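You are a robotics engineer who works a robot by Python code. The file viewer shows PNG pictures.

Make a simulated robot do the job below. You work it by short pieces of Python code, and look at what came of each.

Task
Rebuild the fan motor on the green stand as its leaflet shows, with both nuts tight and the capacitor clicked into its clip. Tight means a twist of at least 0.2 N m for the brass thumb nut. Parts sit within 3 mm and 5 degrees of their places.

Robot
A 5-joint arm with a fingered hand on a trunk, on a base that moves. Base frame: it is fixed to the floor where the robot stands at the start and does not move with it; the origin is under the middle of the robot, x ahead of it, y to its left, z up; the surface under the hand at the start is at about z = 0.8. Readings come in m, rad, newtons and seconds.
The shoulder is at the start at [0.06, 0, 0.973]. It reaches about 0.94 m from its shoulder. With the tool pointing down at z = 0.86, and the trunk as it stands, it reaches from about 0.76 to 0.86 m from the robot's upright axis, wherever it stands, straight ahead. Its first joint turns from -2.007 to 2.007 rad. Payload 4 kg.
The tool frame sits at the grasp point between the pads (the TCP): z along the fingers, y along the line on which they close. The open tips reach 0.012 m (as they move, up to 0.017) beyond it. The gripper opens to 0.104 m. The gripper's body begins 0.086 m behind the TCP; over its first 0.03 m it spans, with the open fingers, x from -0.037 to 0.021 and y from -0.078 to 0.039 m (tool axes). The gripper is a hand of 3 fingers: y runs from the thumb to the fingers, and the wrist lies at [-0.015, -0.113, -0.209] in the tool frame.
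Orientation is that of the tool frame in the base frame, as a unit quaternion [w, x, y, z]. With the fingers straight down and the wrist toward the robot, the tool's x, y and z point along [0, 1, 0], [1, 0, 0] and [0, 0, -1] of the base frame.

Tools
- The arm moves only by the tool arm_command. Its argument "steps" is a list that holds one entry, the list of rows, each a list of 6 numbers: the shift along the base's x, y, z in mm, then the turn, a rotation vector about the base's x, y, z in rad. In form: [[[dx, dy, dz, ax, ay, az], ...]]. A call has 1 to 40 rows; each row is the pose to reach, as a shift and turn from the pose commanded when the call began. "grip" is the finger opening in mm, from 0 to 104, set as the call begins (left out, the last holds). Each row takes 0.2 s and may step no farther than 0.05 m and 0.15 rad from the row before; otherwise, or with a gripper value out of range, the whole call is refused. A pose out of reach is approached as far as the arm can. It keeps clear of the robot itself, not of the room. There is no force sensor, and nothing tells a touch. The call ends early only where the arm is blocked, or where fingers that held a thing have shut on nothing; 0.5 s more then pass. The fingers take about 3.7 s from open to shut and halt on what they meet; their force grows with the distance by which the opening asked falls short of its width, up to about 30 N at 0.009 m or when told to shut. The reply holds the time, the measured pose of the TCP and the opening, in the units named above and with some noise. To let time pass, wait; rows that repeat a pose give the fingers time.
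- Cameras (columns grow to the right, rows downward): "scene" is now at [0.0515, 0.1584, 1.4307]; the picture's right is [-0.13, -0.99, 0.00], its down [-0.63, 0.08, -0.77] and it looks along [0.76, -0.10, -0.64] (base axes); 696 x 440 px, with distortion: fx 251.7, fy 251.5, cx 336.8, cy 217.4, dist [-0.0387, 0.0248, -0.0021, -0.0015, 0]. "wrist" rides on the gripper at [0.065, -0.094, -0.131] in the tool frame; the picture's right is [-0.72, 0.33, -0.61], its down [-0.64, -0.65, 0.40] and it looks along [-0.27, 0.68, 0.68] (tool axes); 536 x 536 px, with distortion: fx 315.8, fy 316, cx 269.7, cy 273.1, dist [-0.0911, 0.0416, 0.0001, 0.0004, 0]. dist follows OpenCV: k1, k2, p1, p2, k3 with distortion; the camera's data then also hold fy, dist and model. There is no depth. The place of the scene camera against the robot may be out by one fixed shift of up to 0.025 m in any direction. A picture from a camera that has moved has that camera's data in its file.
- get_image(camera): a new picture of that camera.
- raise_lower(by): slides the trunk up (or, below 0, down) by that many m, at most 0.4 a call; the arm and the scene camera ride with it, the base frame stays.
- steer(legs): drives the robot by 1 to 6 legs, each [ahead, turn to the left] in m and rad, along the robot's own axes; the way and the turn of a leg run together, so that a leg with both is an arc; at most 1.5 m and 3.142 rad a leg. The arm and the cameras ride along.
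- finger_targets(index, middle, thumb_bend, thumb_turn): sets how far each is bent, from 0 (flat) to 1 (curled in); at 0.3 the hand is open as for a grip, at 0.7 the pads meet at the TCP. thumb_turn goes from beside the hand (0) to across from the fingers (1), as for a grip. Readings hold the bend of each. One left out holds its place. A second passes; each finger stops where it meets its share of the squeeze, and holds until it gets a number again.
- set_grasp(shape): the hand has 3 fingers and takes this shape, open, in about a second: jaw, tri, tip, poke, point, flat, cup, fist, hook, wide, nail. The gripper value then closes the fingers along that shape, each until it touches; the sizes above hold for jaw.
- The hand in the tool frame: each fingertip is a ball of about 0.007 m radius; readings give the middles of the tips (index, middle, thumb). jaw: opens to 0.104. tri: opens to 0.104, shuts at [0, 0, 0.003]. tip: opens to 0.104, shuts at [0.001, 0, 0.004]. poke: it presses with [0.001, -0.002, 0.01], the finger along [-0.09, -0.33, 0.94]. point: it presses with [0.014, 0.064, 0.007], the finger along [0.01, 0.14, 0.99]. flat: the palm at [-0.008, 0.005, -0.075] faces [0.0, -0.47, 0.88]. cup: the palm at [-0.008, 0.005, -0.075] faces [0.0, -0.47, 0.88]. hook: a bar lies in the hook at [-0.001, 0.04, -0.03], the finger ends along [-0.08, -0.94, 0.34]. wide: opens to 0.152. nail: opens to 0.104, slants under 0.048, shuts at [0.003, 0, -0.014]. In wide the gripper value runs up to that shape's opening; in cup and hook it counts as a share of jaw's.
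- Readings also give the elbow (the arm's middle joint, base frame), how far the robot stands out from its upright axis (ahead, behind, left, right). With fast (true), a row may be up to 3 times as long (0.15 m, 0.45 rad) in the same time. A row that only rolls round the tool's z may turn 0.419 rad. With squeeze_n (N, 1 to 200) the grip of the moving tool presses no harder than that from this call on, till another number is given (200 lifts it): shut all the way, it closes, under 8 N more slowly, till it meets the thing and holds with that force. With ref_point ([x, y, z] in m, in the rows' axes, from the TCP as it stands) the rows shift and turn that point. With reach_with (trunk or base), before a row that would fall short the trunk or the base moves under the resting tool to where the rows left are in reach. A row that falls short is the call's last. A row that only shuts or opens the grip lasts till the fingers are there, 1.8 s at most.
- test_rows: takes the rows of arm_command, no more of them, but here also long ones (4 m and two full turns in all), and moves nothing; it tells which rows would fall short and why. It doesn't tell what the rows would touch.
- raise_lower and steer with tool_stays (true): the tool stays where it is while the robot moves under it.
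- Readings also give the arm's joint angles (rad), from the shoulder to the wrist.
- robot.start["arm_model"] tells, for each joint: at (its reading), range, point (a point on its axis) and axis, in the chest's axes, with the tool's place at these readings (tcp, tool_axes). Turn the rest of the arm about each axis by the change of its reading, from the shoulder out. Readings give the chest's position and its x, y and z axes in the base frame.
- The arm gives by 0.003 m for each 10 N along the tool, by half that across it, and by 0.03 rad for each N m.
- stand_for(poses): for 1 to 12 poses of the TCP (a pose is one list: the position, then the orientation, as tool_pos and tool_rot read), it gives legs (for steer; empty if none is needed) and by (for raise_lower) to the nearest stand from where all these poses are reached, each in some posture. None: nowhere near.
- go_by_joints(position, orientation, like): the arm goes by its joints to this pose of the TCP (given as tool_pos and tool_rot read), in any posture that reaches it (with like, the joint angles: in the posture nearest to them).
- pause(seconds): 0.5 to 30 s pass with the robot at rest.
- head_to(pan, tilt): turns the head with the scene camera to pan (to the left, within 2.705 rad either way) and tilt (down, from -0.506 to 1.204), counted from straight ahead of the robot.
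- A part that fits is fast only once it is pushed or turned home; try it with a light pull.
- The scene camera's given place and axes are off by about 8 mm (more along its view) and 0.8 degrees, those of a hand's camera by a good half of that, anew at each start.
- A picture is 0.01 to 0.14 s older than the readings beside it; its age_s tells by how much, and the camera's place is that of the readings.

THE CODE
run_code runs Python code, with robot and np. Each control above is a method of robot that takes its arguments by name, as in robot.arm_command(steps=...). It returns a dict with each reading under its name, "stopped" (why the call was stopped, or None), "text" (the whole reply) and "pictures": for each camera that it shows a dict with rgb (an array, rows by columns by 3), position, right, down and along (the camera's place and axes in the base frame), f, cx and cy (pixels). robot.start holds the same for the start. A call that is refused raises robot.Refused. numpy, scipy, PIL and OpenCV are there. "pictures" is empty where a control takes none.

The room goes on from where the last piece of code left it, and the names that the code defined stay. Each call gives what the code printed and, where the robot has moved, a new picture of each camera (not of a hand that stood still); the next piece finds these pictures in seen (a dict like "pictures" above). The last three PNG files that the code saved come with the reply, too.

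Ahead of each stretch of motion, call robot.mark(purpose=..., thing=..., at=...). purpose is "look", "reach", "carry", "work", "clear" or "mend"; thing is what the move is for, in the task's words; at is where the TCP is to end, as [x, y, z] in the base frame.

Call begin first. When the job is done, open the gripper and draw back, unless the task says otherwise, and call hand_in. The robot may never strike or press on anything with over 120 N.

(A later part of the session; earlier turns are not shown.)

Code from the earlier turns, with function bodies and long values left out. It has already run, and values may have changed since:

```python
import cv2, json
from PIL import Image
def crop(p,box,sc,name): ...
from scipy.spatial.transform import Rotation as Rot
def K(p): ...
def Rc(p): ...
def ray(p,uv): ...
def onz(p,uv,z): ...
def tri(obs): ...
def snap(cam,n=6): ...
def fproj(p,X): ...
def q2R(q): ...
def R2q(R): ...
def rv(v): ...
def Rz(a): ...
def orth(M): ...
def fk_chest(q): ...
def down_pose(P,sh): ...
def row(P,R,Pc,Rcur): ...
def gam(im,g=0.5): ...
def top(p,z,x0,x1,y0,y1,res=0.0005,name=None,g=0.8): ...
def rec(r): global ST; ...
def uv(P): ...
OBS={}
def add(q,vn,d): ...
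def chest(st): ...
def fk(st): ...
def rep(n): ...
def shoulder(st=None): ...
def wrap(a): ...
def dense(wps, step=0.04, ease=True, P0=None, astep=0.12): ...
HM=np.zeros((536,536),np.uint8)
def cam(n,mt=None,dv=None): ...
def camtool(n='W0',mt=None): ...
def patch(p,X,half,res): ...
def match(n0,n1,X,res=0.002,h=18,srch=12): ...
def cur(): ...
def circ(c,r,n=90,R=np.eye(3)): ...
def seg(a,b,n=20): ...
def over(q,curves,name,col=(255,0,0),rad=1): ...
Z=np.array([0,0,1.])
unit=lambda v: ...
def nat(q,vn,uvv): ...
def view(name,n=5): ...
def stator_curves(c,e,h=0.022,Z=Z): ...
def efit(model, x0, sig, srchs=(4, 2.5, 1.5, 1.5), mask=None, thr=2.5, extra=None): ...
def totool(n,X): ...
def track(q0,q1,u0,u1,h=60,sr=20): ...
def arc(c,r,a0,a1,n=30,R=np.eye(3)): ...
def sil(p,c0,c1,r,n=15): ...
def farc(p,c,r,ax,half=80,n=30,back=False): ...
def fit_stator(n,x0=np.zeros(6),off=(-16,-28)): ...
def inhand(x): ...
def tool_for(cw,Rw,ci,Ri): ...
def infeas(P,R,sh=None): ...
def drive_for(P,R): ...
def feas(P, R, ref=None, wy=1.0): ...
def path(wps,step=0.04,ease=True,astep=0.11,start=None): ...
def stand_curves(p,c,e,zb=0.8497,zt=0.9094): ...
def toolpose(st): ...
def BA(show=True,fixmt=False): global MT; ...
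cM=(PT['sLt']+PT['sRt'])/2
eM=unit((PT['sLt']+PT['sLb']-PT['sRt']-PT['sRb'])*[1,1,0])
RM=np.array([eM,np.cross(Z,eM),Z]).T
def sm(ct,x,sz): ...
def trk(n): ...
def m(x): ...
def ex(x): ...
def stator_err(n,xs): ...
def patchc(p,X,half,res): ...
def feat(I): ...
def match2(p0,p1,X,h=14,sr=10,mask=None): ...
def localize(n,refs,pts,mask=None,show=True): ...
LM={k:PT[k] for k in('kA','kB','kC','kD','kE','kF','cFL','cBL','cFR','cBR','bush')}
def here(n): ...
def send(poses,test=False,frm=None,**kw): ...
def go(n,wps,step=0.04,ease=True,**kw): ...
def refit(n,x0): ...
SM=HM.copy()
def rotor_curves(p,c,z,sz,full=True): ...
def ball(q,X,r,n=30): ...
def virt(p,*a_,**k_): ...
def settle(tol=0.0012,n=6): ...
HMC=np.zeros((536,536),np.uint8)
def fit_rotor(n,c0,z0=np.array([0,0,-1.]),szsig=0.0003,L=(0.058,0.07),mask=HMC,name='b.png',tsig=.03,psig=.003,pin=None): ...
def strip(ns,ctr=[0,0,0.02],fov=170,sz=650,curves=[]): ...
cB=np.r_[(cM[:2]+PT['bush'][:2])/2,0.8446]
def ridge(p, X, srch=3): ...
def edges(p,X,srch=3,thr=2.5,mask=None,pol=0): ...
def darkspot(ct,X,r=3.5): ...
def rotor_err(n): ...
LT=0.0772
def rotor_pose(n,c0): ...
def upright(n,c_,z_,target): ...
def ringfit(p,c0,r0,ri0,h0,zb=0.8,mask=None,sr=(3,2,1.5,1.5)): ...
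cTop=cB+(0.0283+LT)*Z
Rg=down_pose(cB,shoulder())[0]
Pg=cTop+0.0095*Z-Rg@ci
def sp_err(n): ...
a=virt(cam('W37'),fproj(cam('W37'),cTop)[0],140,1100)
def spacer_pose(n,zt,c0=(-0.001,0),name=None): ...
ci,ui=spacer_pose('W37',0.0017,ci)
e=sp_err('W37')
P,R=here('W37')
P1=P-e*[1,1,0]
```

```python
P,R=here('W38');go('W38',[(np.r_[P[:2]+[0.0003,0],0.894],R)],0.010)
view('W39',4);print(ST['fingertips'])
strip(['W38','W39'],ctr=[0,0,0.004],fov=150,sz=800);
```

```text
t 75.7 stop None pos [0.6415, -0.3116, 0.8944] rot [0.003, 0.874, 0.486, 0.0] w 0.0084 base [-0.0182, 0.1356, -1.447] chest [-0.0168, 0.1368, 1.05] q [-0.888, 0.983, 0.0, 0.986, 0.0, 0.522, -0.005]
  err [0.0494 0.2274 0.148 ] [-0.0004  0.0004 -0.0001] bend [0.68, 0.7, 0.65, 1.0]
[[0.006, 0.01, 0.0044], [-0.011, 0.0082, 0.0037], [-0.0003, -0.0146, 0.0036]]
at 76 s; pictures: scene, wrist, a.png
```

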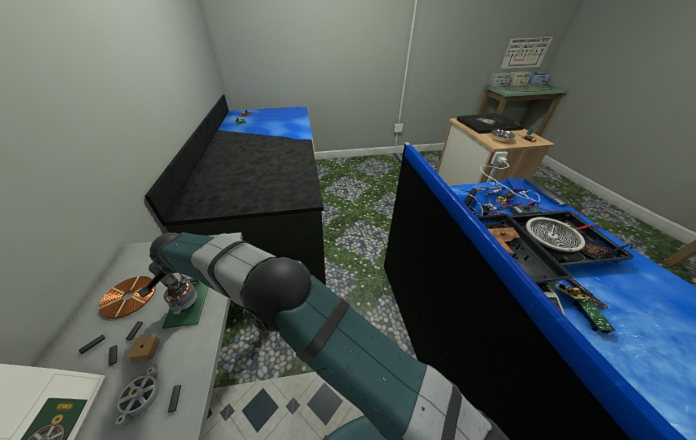

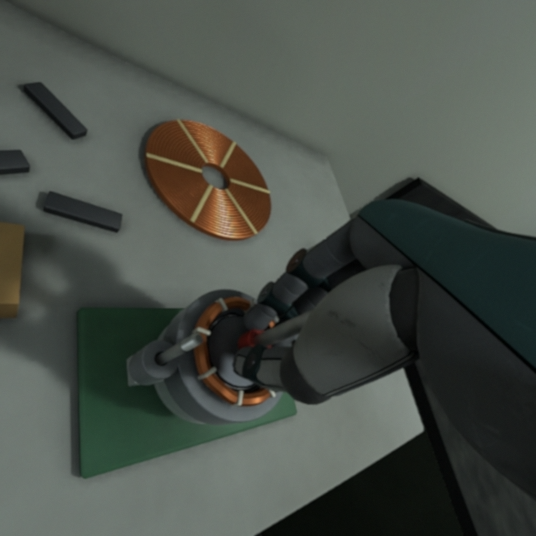

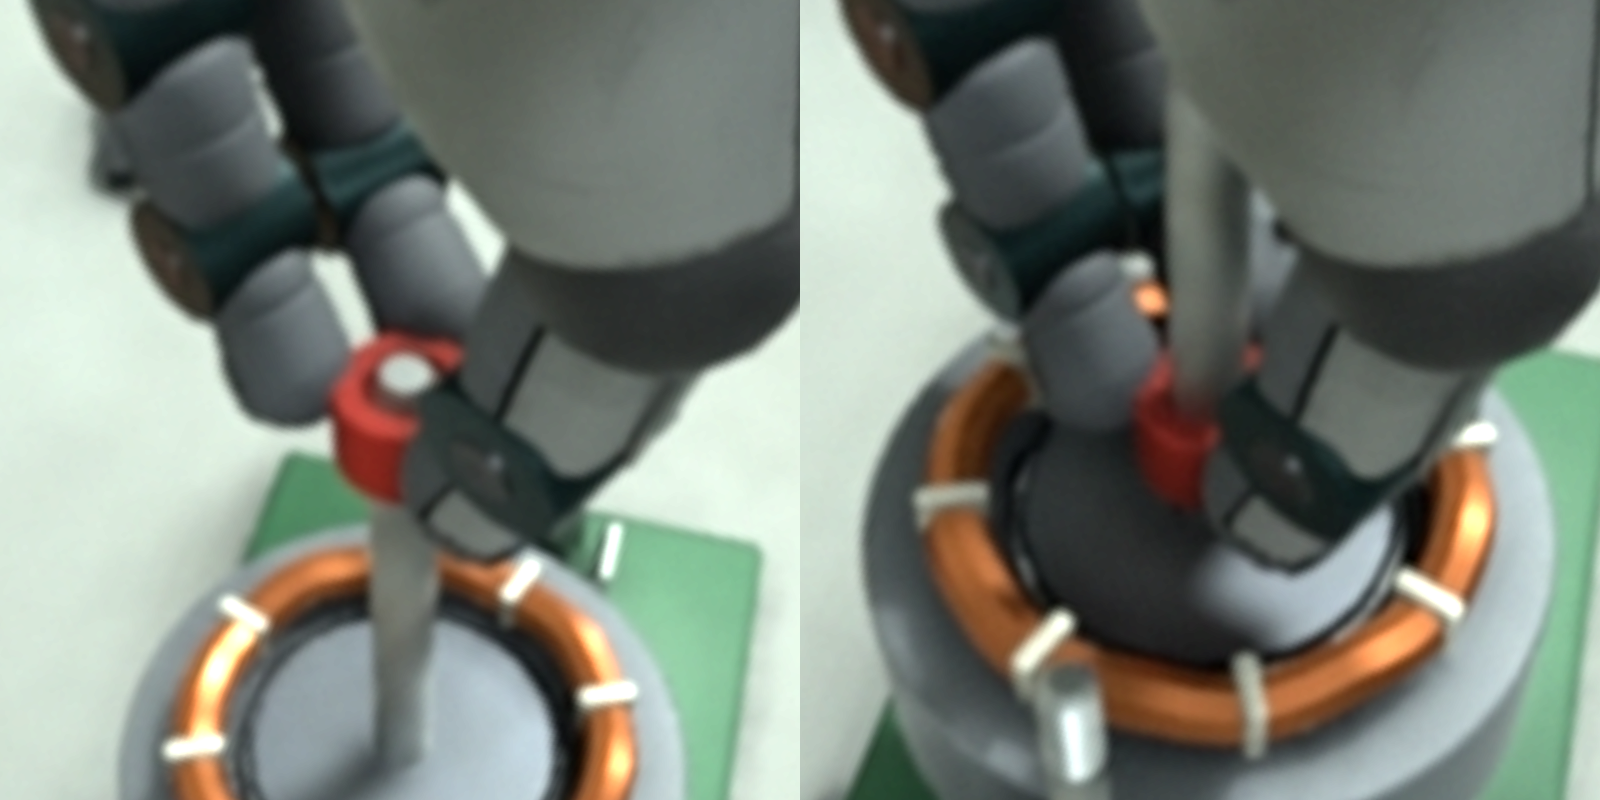

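```python
P,R=cur();robot.mark(purpose='clear',thing='red spacer',at=[P[0],P[1],0.975])
def grip(w,**kw):
    r=rec(robot.arm_command(steps=[[[0,0,0,0,0,0]]],grip=w,**kw));print('  ',ST['fingertips'],ST['bend']);return r
grip(26,squeeze_n=20)
go(None,[[P[0],P[1],0.972]],0.03,grip=50)
view('W40',5);localize('W40',['W32','W37'],LM,HM)
a=virt(cam('W40'),fproj(cam('W40'),cB+0.05*Z)[0],160,900)
over(a,[circ(cB+0.0283*Z,.0078),circ(cB+0.0378*Z,.0078),circ(cTop,.002,12)],'a.png')
cR_=tri([(cam(n),u_) for n,u_ in OBS['cvR'].items()])[0];cL_=onz(cam('W33'),OBS['cvL']['W33'],cR_[2]);print(cL_,cR_)
def cover_curves(p,c,R,sz,part='all'):
    ro,ri,re,rh,zh,rb,h=sz;e=R[:,0];z=R[:,2]
    o=[]
    for s_ in(1,-1):
        Rs_=R@Rz(0 if s_>0 else np.pi);E=c+s_*.047*e
        o+=[circ(E,rh,20,R),arc(E,re,-120,120,24,Rs_),arc(c,ro,20,160,40,Rs_)]
    for k in range(6):o.append(arc(c,ri,k*60+12,k*60+48,8,R))
    o+=[circ(c+zh*z,rb,24,R)]
    return o
def Ryaw(a): e=np.array([-np.sin(a),np.cos(a),0]);return np.array([e,np.cross(Z,e),Z]).T
e_=unit(cL_-cR_);ps=[cam(n) for n in('W3','W18','W22','W27','W0')]
xc=efit(lambda x:[(p,k) for p in ps for k in cover_curves(p,x[:3],Ryaw(x[3]),x[4:])],np.r_[(cL_+cR_)/2,np.arctan2(-e_[0],e_[1]),.037,.033,.008,.0035,.011,.0045,.022],[.002]*3+[.03]+[.002]*7,srchs=(2.5,2,1.5,1.2),mask=HM)
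print(np.degrees(xc[3]))
ims=[]
for p in ps[:2]:
    q=virt(p,fproj(p,xc[:3])[0],130 if p is ps[0] else 180,900);ims.append(over(q,cover_curves(p,xc[:3],Ryaw(xc[3]),xc[4:])+[circ(np.r_[xc[:2],.8003],xc[4])],None))
Image.fromarray(np.hstack(ims)).save('b.png')
```

```text
t 76.9 stop None pos [0.6417, -0.3117, 0.8943] rot [0.003, 0.874, 0.486, 0.0] w 0.0258 base [-0.0182, 0.1356, -1.447] chest [-0.0169, 0.1368, 1.05] q [-0.888, 0.984, 0.0, 0.986, 0.0, 0.522, -0.005]
   [[0.0055, 0.0205, 0.004], [-0.0103, 0.0195, 0.0043], [-0.0004, -0.0217, 0.0033]] [0.6, 0.6, 0.6, 1.0]
t 78.4 stop None pos [0.643, -0.3123, 0.9726] rot [-0.003, 0.874, 0.485, -0.002] w 0.0483 base [-0.0182, 0.1356, -1.447] chest [-0.0169, 0.1368, 1.05] q [-0.888, 0.927, 0.0, 0.862, 0.0, 0.712, -0.003]
  err [ 1.414  -0.7375  0.4627] [0.0018 0.0057 0.0015] bend [0.51, 0.51, 0.51, 1.0]
W40 dv [-0.18 -0.27 -0.62 -0.04  1.08 -0.32] 14 pts, med 0.06 bad ['b3a']
[ 0.6452 -0.0222  0.8223] [ 0.637  -0.1159  0.8223]
efit n 513 med 0.33 x [ 0.6405 -0.07    0.8223 -0.0847  0.0367  0.033   0.0079  0.0031  0.0109  0.005   0.022 ] sd*1e3 [0.05 0.05 0.16 1.38 0.04 0.05 0.05 0.06 0.41 0.09 2.  ]
-4.853834257192625
at 78 s; pictures: scene, wrist, a.png, b.png
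```

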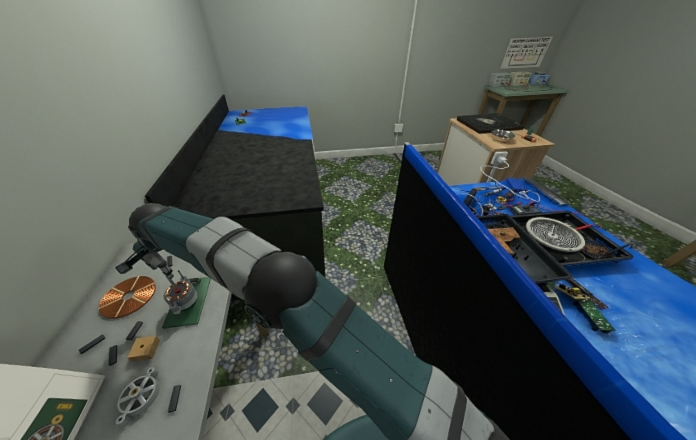

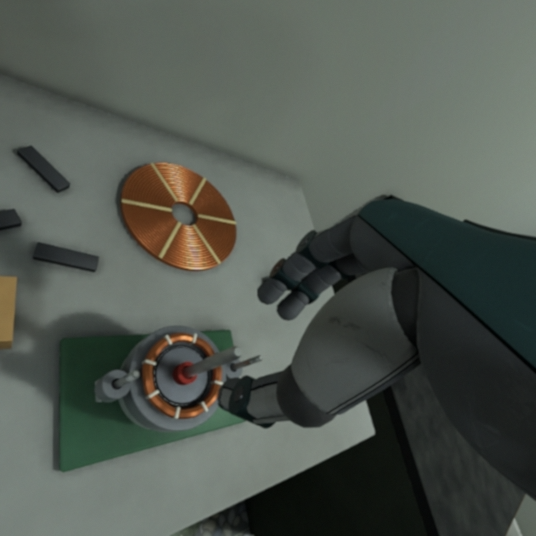

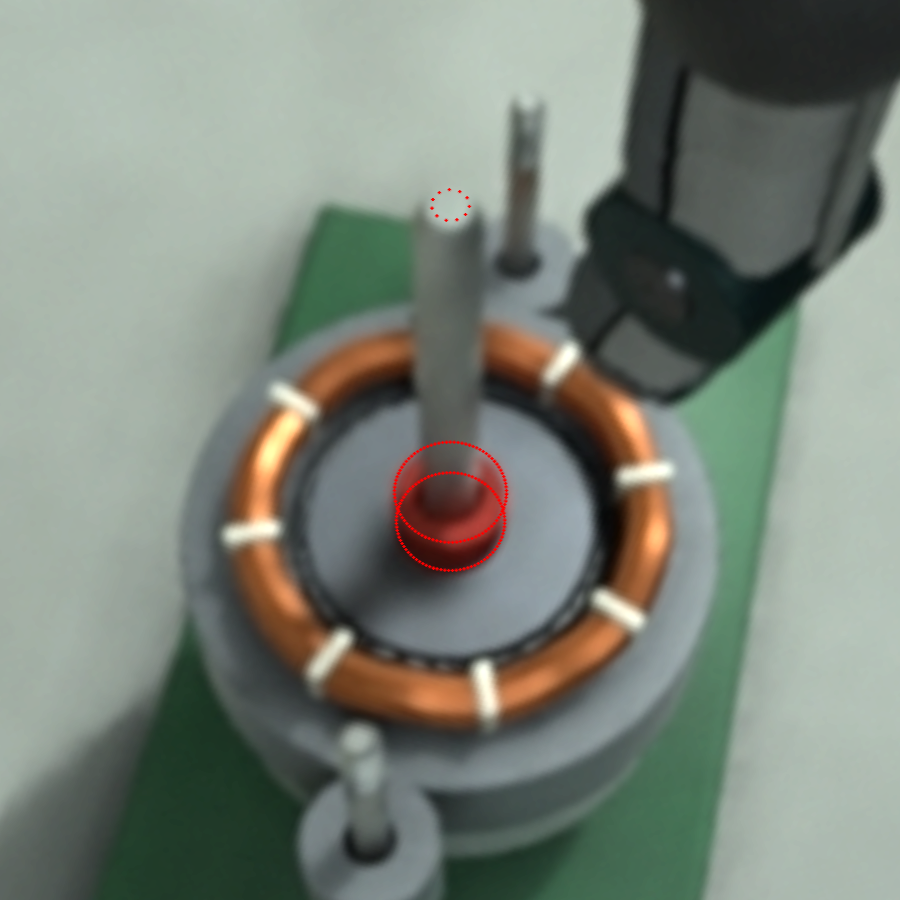

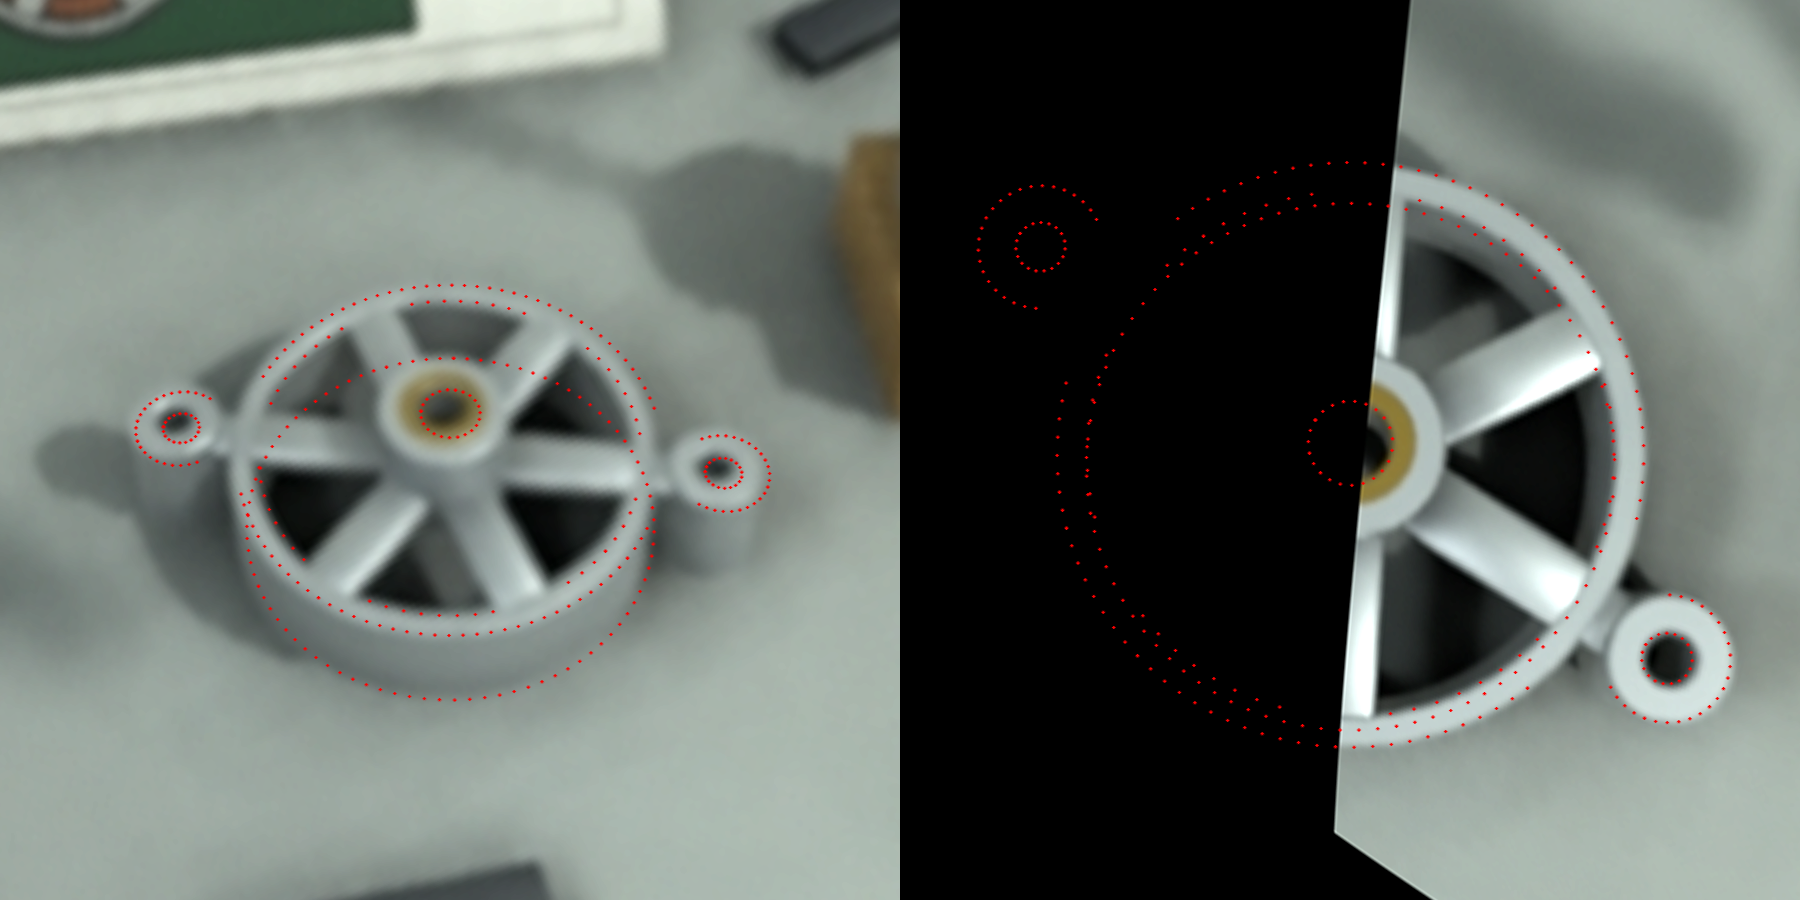

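```python
add(a,'W40',dict(sLt=(358,740)))
cC=xc[:3].copy();Rr=down_pose(cC,shoulder())[0]
g=cC+Rr[:,0]*0.0018-Rr[:,1]*0.0007;g[2]=0.816
robot.mark(purpose='reach',thing='front cover',at=list(g))
go('W40',[[0.635,-0.24,0.965],[0.632,-0.11,0.89],np.r_[g[:2],0.853]],0.04,grip=92)
view('W41',6);print(ST['fingertips'])
a=virt(cam('W41'),fproj(cam('W41'),cC)[0],230,1200);over(a,cover_curves(a,cC,Ryaw(xc[3]),xc[4:]),'a.png');
```

```text
t 80.8 stop None pos [0.6396, -0.0685, 0.8552] rot [-0.002, 0.789, 0.614, 0.002] w 0.0928 base [-0.0182, 0.1356, -1.447] chest [-0.0169, 0.1368, 1.05] q [-1.204, 0.757, 0.0, 1.536, 0.0, 0.201, 0.005]
  err [-0.7345 -0.0839  1.7609] [ 0.0034 -0.0019 -0.0049] bend [0.35, 0.35, 0.34, 0.98]
[[0.0061, 0.053, 0.0045], [-0.0104, 0.0524, 0.0047], [0.0005, -0.0542, 0.0032]]
at 81 s; pictures: scene, wrist, a.png
```

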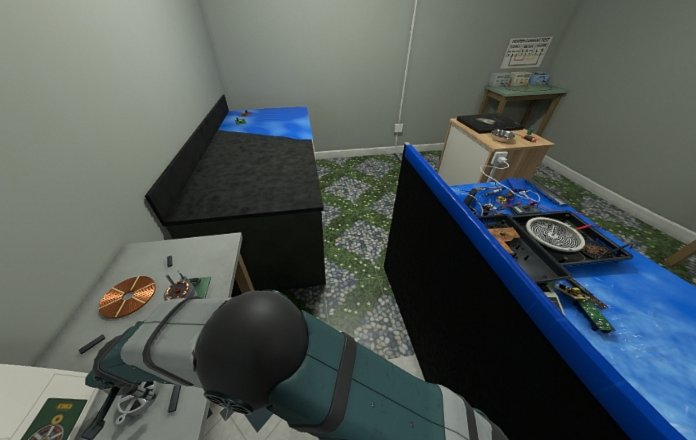

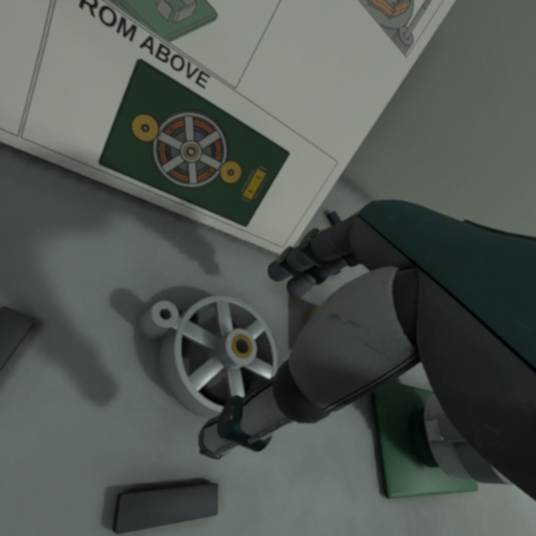

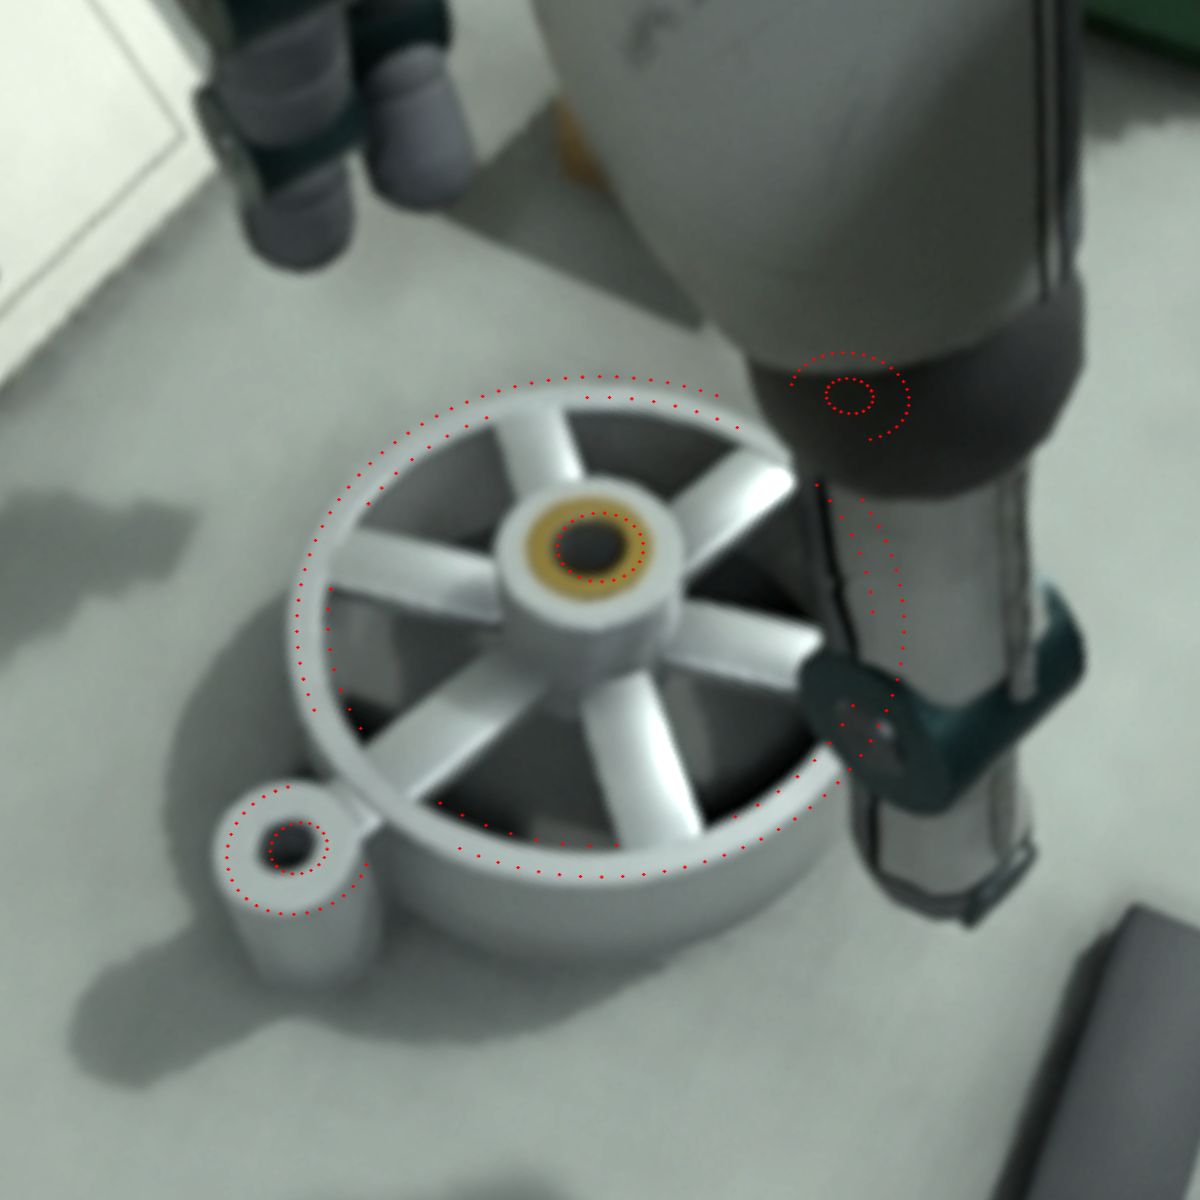

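```python
def cover_curves(p,c,R,sz,ears=(1,-1),low=False):
    ro,ri,re,rh,zh,rb,ze,rbr,h=sz;e=R[:,0];z=R[:,2];o=[]
    for s_ in(1,-1):
        Rs_=R@Rz(0 if s_>0 else np.pi);E=c+s_*.047*e+ze*z
        o+=[arc(c,ro,20,160,40,Rs_)]
        if s_ in ears:o+=[circ(E,rh,20,R),arc(E,re,-120,120,24,Rs_)]
    for k in range(6):o.append(arc(c,ri,k*60+12,k*60+48,8,R))
    o+=[circ(c+zh*z,rb,24,R),circ(c+zh*z,rbr,30,R)]
    if low:
        E=c+.047*e;o+=sil(p,E-.004*z,E-.018*z,re,10)+[farc(p,E-h*z,re,z,70,14),arc(c-h*z,ro,22,70,20,R)]
    return o
ns=('W41','W3','W33','W0','W22');ps=[cam(n) for n in ns]
def m(x):
    return [(p,k) for i,p in enumerate(ps) for k in cover_curves(p,x[:3]+x[13+3*i:16+3*i],Ryaw(x[3]),x[4:13])]
x0=np.r_[xc[:4],.0367,.033,.008,.0032,.0115,.0043,.002,.007,.022,np.zeros(15)];x0[1]+=0.001
xc2=efit(m,x0,[.002]*3+[.03]+[.002]*9+[.0007]*15,srchs=(2.5,2,1.5,1.2),mask=HM);CS=xc2[4:13];print(np.degrees(xc2[3]))
cC=xc2[:3]+xc2[13:16]
q=virt(ps[2],(448,445),110,900)
Image.fromarray(np.hstack([over(a,cover_curves(a,cC,Ryaw(xc2[3]),CS,low=True),None)[200:1100,100:1000],over(q,cover_curves(q,xc2[:3]+xc2[19:22],Ryaw(xc2[3]),CS,low=True),None)])).save('a.png')
g=cC+Rr[:,0]*0.0018-Rr[:,1]*0.0007;g[2]=0.8158
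go('W41',[g],0.015,grip=86)
view('W42',8);print(ST['fingertips'],totool('W42',cC))
```

```text
efit n 766 med 0.19 x [ 0.6413 -0.0692  0.8201 -0.0903  0.0369  0.0328  0.0079  0.003   0.0125  0.0042  0.0018  0.0073  0.022   0.0003 -0.0001 -0.      0.0002  0.0005  0.0002
 -0.0003 -0.0003  0.0002  0.0003  0.0007 -0.0003 -0.0003 -0.0011 -0.0003] sd*1e3 [0.39 0.46 0.45 1.38 0.06 0.06 0.06 0.05 0.13 0.06 0.14 0.06 2.   0.38 0.46 0.42 0.42 0.47 0.48 0.51 0.69 0.52 0.43 0.49 0.58 0.39 0.47 0.47]
-5.171430971868526
t 82.2 stop None pos [0.6423, -0.0675, 0.8162] rot [0.001, 0.786, 0.618, 0.0] w 0.0863 base [-0.0182, 0.1356, -1.447] chest [-0.0168, 0.1368, 1.05] q [-1.206, 0.834, 0.0, 1.527, 0.0, 0.134, 0.0]
  err [ 0.2936  0.1787 -0.5978] [-0.0006 -0.0007  0.0009] bend [0.37, 0.37, 0.37, 0.98]
[[0.0057, 0.0499, 0.004], [-0.0116, 0.0501, 0.004], [0.0, -0.0514, 0.0031]] [-0.002   0.0005 -0.0048]
at 82 s; pictures: scene, wrist, a.png
```

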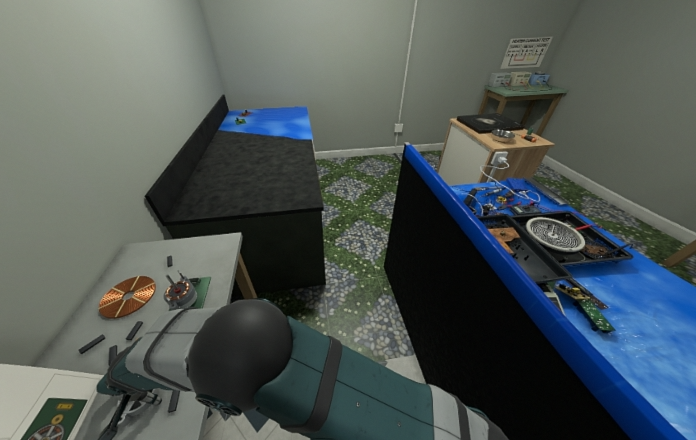

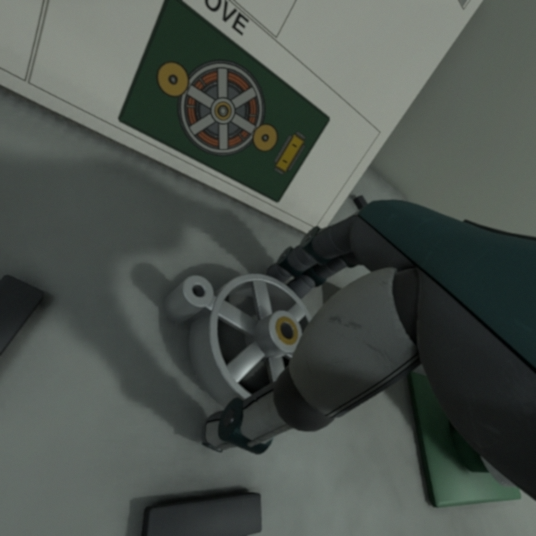

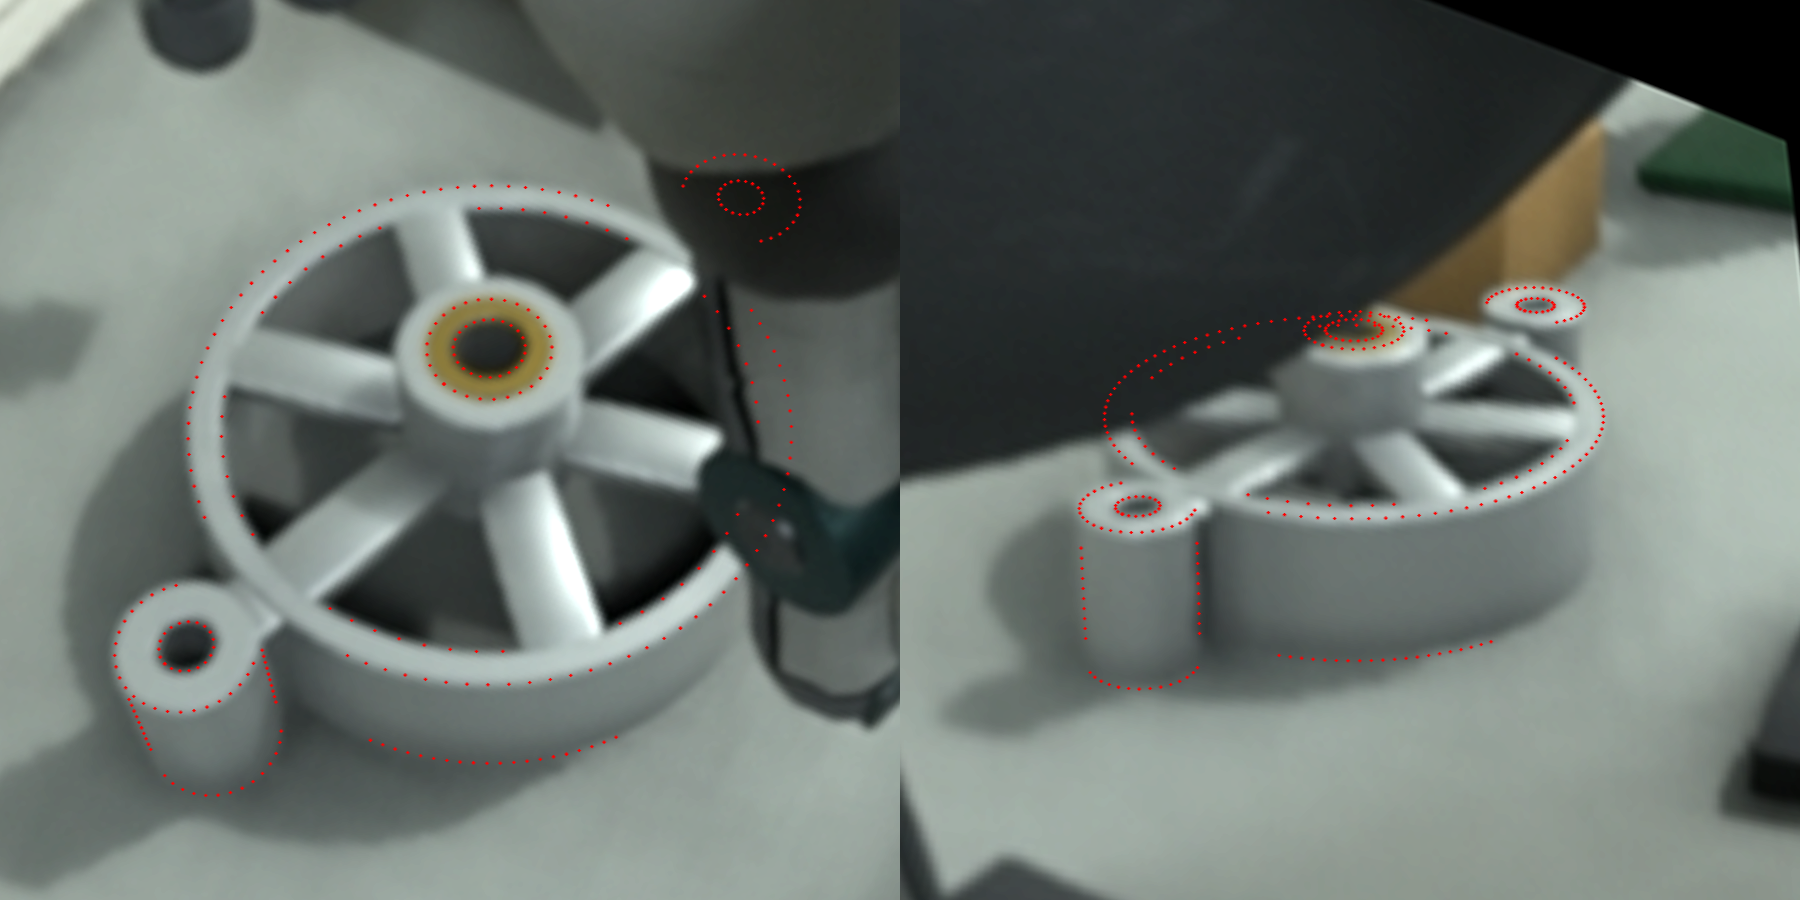

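```python
grip(55,squeeze_n=18)
robot.mark(purpose='carry',thing='front cover',at=[cB[0],cB[1],0.889])
P,R=cur();go(None,[np.r_[P[:2],0.87],np.r_[P[:2]-R[:2,1]*0.02,0.985]],0.035)
view('W43',8);print(ST['fingertips'])
HMK=np.zeros((536,536),np.uint8)
cv2.fillPoly(HMK,[np.array([(198,450),(200,415),(228,392),(245,392),(272,376),(292,348),(306,316),(330,290),(370,190),(536,215),(536,536),(480,500),(415,380),(310,438),(270,458),(215,458)])],1)
cCi=totool('W42',cC);RCi=cam('W42')['R'].T@Ryaw(xc2[3])
def cover_in(n,x0,sig=[.002]*3+[.05]*3,name=None):
    ct=camtool(n)
    m=lambda x:[(ct,k) for k in cover_curves(ct,cCi+x[:3],rv(x[3:])@RCi,CS,ears=(1,))]
    x=efit(m,x0,sig,srchs=(3,2,1.5,1.2),mask=HMK)
    if name:over(virt(ct,fproj(ct,cCi+[.01,0,0])[0],200,1100,up=-Z,gain=1.8),cover_curves(ct,cCi+x[:3],rv(x[3:])@RCi,CS,low=True),name)
    return x
x42=cover_in('W42',np.zeros(6));x43=cover_in('W43',x42,name='a.png')
```

```text
t 83.5 stop None pos [0.6423, -0.0675, 0.8161] rot [0.001, 0.786, 0.618, 0.0] w 0.0651 base [-0.0182, 0.1356, -1.447] chest [-0.0168, 0.1368, 1.05] q [-1.206, 0.834, 0.0, 1.527, 0.0, 0.134, 0.0]
   [[0.0067, 0.0404, 0.0039], [-0.0103, 0.0408, 0.004], [0.0016, -0.0404, 0.0032]] [0.44, 0.44, 0.46, 0.99]
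t 85.4 stop None pos [0.6212, -0.0621, 0.9852] rot [0.001, 0.787, 0.617, 0.0] w 0.0643 base [-0.0182, 0.1356, -1.447] chest [-0.0168, 0.1368, 1.05] q [-1.206, 0.522, 0.0, 1.532, 0.0, 0.442, 0.0]
  err [-0.8048  0.3342 -0.7392] [-0.0005 -0.0001 -0.0003] bend [0.45, 0.44, 0.47, 0.99]
[[0.0067, 0.0404, 0.0039], [-0.0115, 0.0394, 0.0038], [0.0016, -0.0404, 0.0032]]
efit n 169 med 0.2 x [ 0.      0.0003 -0.0005 -0.0014 -0.0011 -0.0017] sd*1e3 [0.09 0.17 0.21 3.15 4.66 3.23]
efit n 155 med 0.26 x [-0.0001 -0.0001 -0.0009 -0.0004  0.0141  0.0119] sd*1e3 [0.11 0.2  0.25 3.32 5.24 3.63]
at 85 s; pictures: scene, wrist, a.png
```

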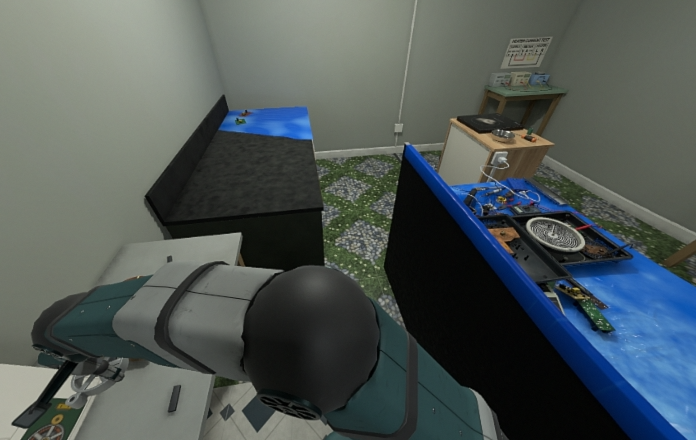

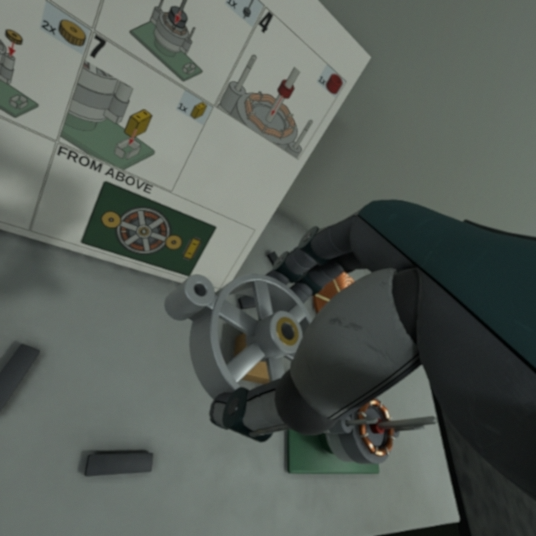

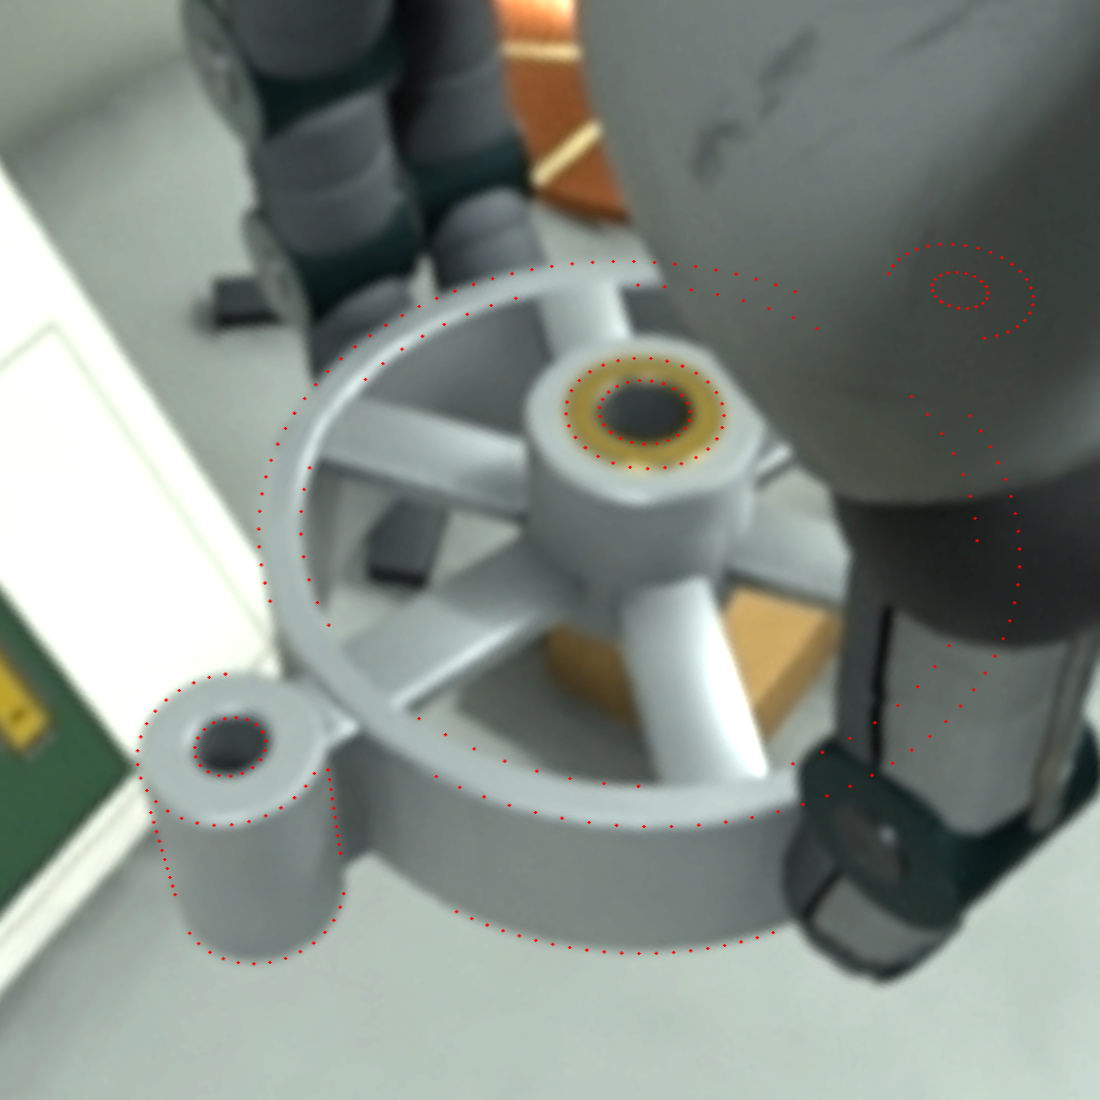

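```python
def cover_ih(x): return cCi+x[:3],rv(x[3:])@RCi
cCg=np.r_[cB[:2],0.8726+0.022]
Pg,Rg=tool_for(cCg,RM,*cover_ih(x43));d,a_,b_=drive_for(Pg,Rg);print(Pg,d,a_,b_)
rec(robot.steer(legs=[[d,0]]));print(drive_for(Pg,Rg))
view('W44',6);localize('W44',['W4','W5b','W10'],LM,SM)
x44=cover_in('W44',x43);Pg,Rg=tool_for(cCg,RM,*cover_ih(x44));print(drive_for(Pg,Rg))
a=virt(cam('W44'),fproj(cam('W44'),cB+[0,-0.04,0.02])[0],260,1200);over(a,stand_curves(a,cM,eM)[2:]+[circ(cTop,.002,12)]+sil(a,cB+0.0283*Z,cB+0.102*Z,.004),'a.png');
```

```text
[ 0.6403 -0.3098  0.8889] 0.3944229493424936 [-0.0022 -0.3166] 0.6011815116188405
t 87.9 stop None pos [0.6692, -0.4528, 0.9849] rot [0.0, 0.788, 0.616, 0.0] w 0.065 base [0.0332, -0.2547, -1.449] chest [0.0302, -0.2511, 1.0507] q [-1.206, 0.52, 0.0, 1.534, 0.0, 0.442, 0.0]
(0.0035119889227585095, array([-0.0035, -0.3164]), np.float64(0.6024421374781039))
W44 dv [-0.98  0.51  1.01  0.96  0.56 -3.91] 6 pts, med 0.4 bad ['kB', 'cBR']
efit n 147 med 0.25 x [-0.0003 -0.0006 -0.0011 -0.002   0.014   0.0045] sd*1e3 [0.11 0.2  0.24 3.36 5.52 3.79]
(-0.0011138947091717784, array([-0.0034, -0.3118]), np.float64(0.6034633331655546))
at 88 s; pictures: scene, wrist, a.png
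```

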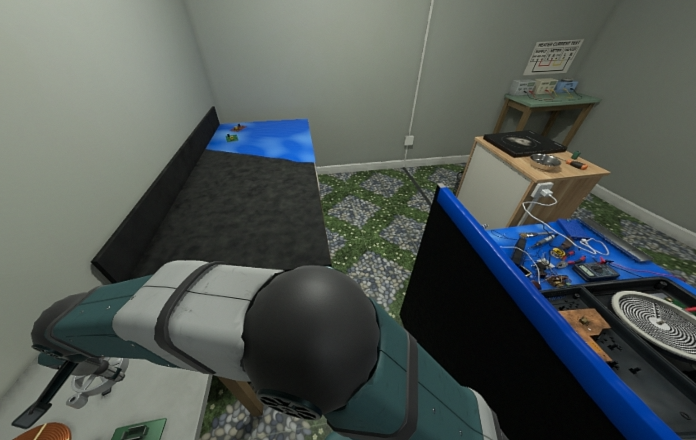

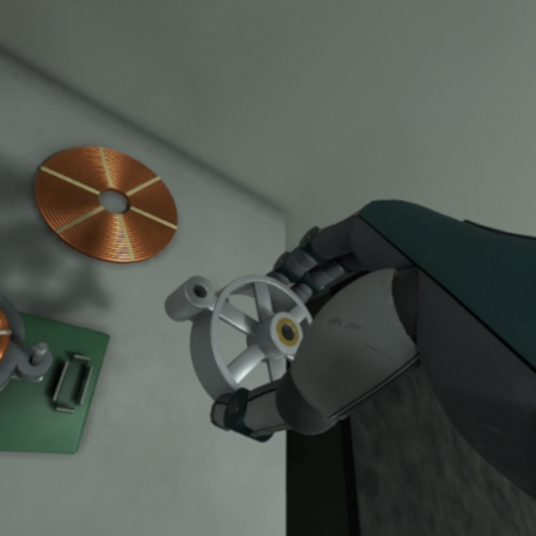

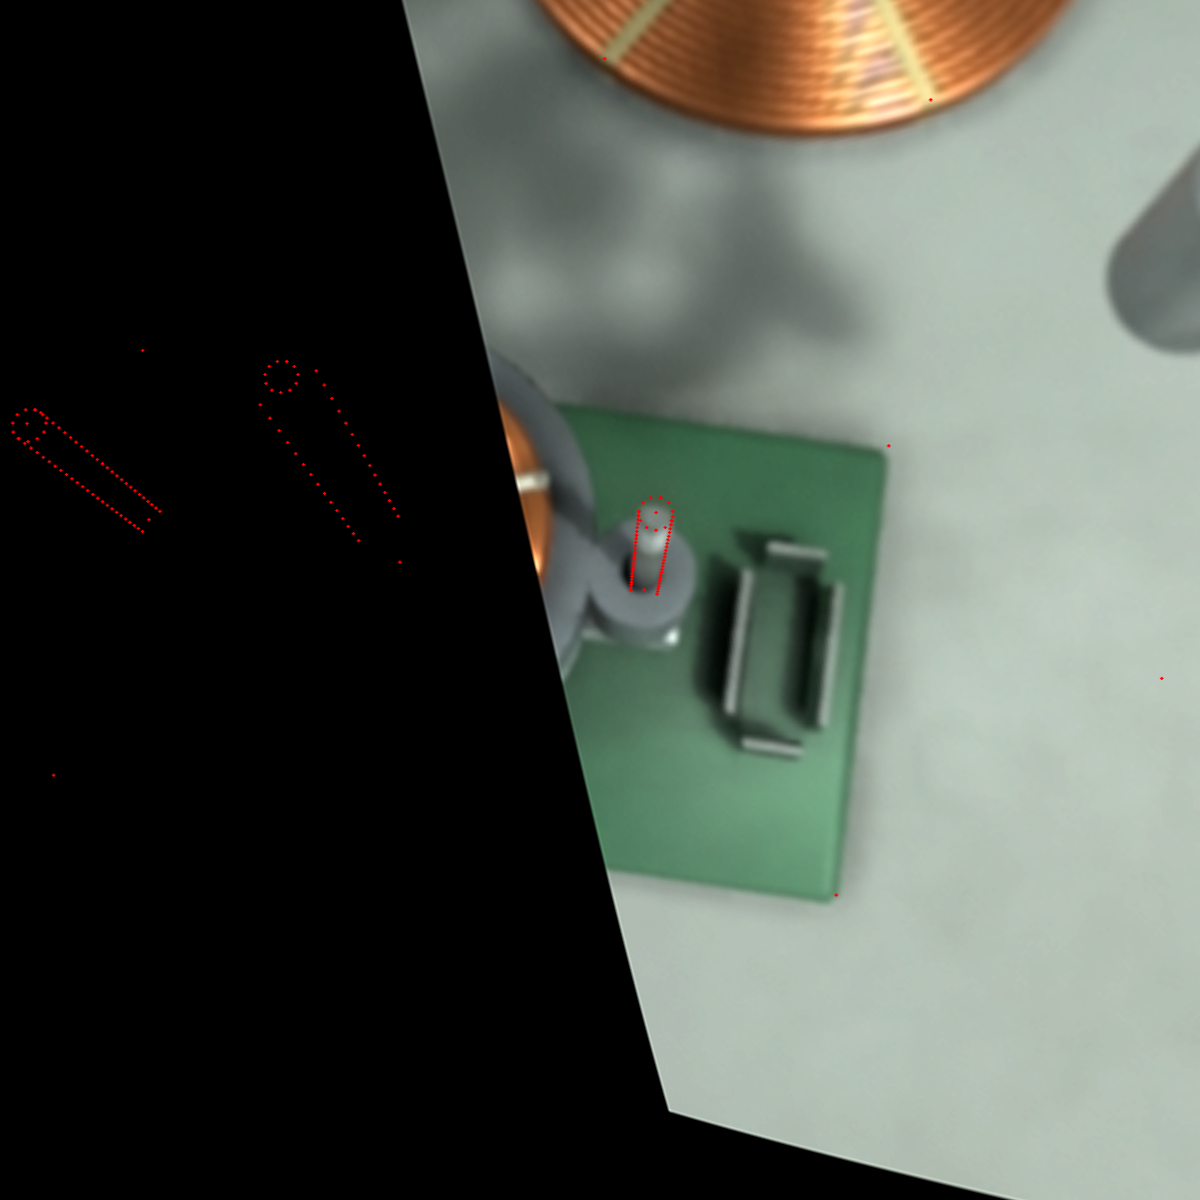

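```python
A44=a;add(a,'W44',dict(sRt=(655,517),kC=(932,102),kD=(607,62)))
Pg,Rg=feas(Pg,Rg,ref=cCg,wy=0.3)
go('W44',[(np.r_[Pg[:2]+[0,-0.02],0.98],Rg),(np.r_[Pg[:2],0.972],Rg),(np.r_[Pg[:2],0.9645],Rg)],0.03)
view('W45',6)
CM_=HM.copy();cv2.fillPoly(CM_,[np.array([(160,300),(190,270),(260,268),(300,350),(215,410),(186,360),(186,325),(168,325)])],1)
localize('W45',['W12','W44','W1','W32'],LM,CM_)
x45=cover_in('W45',x44)
def cover_err(n,x):
    p=cam(n);ci,Ri=cover_ih(x);c=p['P']+p['R']@ci;R=p['R']@Ri
    print('hub bottom - shaft top',(c-0.0115*R[:,2]-cTop)*1000)
    for s_,k in((1,'sLt'),(-1,'sRt')):print(k,'ear bottom - stud top (mm)',(c+s_*.047*R[:,0]-0.022*R[:,2]-(cM+s_*.047*eM))*1000)
    print('rot err',Rot.from_matrix(R@RM.T).as_rotvec())
cover_err('W45',x45)
a=virt(cam('W45'),fproj(cam('W45'),cB+[0,0.02,0.06])[0],240,1300);over(a,stand_curves(a,cM,eM)[2:]+[circ(cTop,.002,12)]+sil(a,cB+0.0283*Z,cB+0.102*Z,.004),'a.png');
```

```text
t 90.0 stop None pos [0.6429, -0.3108, 0.9638] rot [0.006, 0.708, 0.706, -0.005] w 0.065 base [0.0332, -0.2545, -1.449] chest [0.0302, -0.2513, 1.0507] q [-1.426, 0.435, 0.0, 1.738, 0.0, 0.321, -0.026]
  err [ 1.4174 -1.074  -1.571 ] [-0.0024 -0.0026  0.0014] bend [0.45, 0.45, 0.46, 0.99]
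W45 dv [ 0.74  0.58 -1.15  0.38 -0.18  0.22] 10 pts, med 0.26 bad ['cBL', 'b2a', 'b4a']
efit n 144 med 0.24 x [-0.0005 -0.0004 -0.0009 -0.0029  0.0057  0.0098] sd*1e3 [0.11 0.2  0.25 3.53 5.64 3.69]
hub bottom - shaft top [ 2.3161 -0.8695  5.9795]
sLt ear bottom - stud top (mm) [ 2.4855 -0.9441 34.9801]
sRt ear bottom - stud top (mm) [ 2.1652 -0.9848 35.877 ]
rot err [-0.0091 -0.0037 -0.0034]
at 90 s; pictures: scene, wrist, a.png
```

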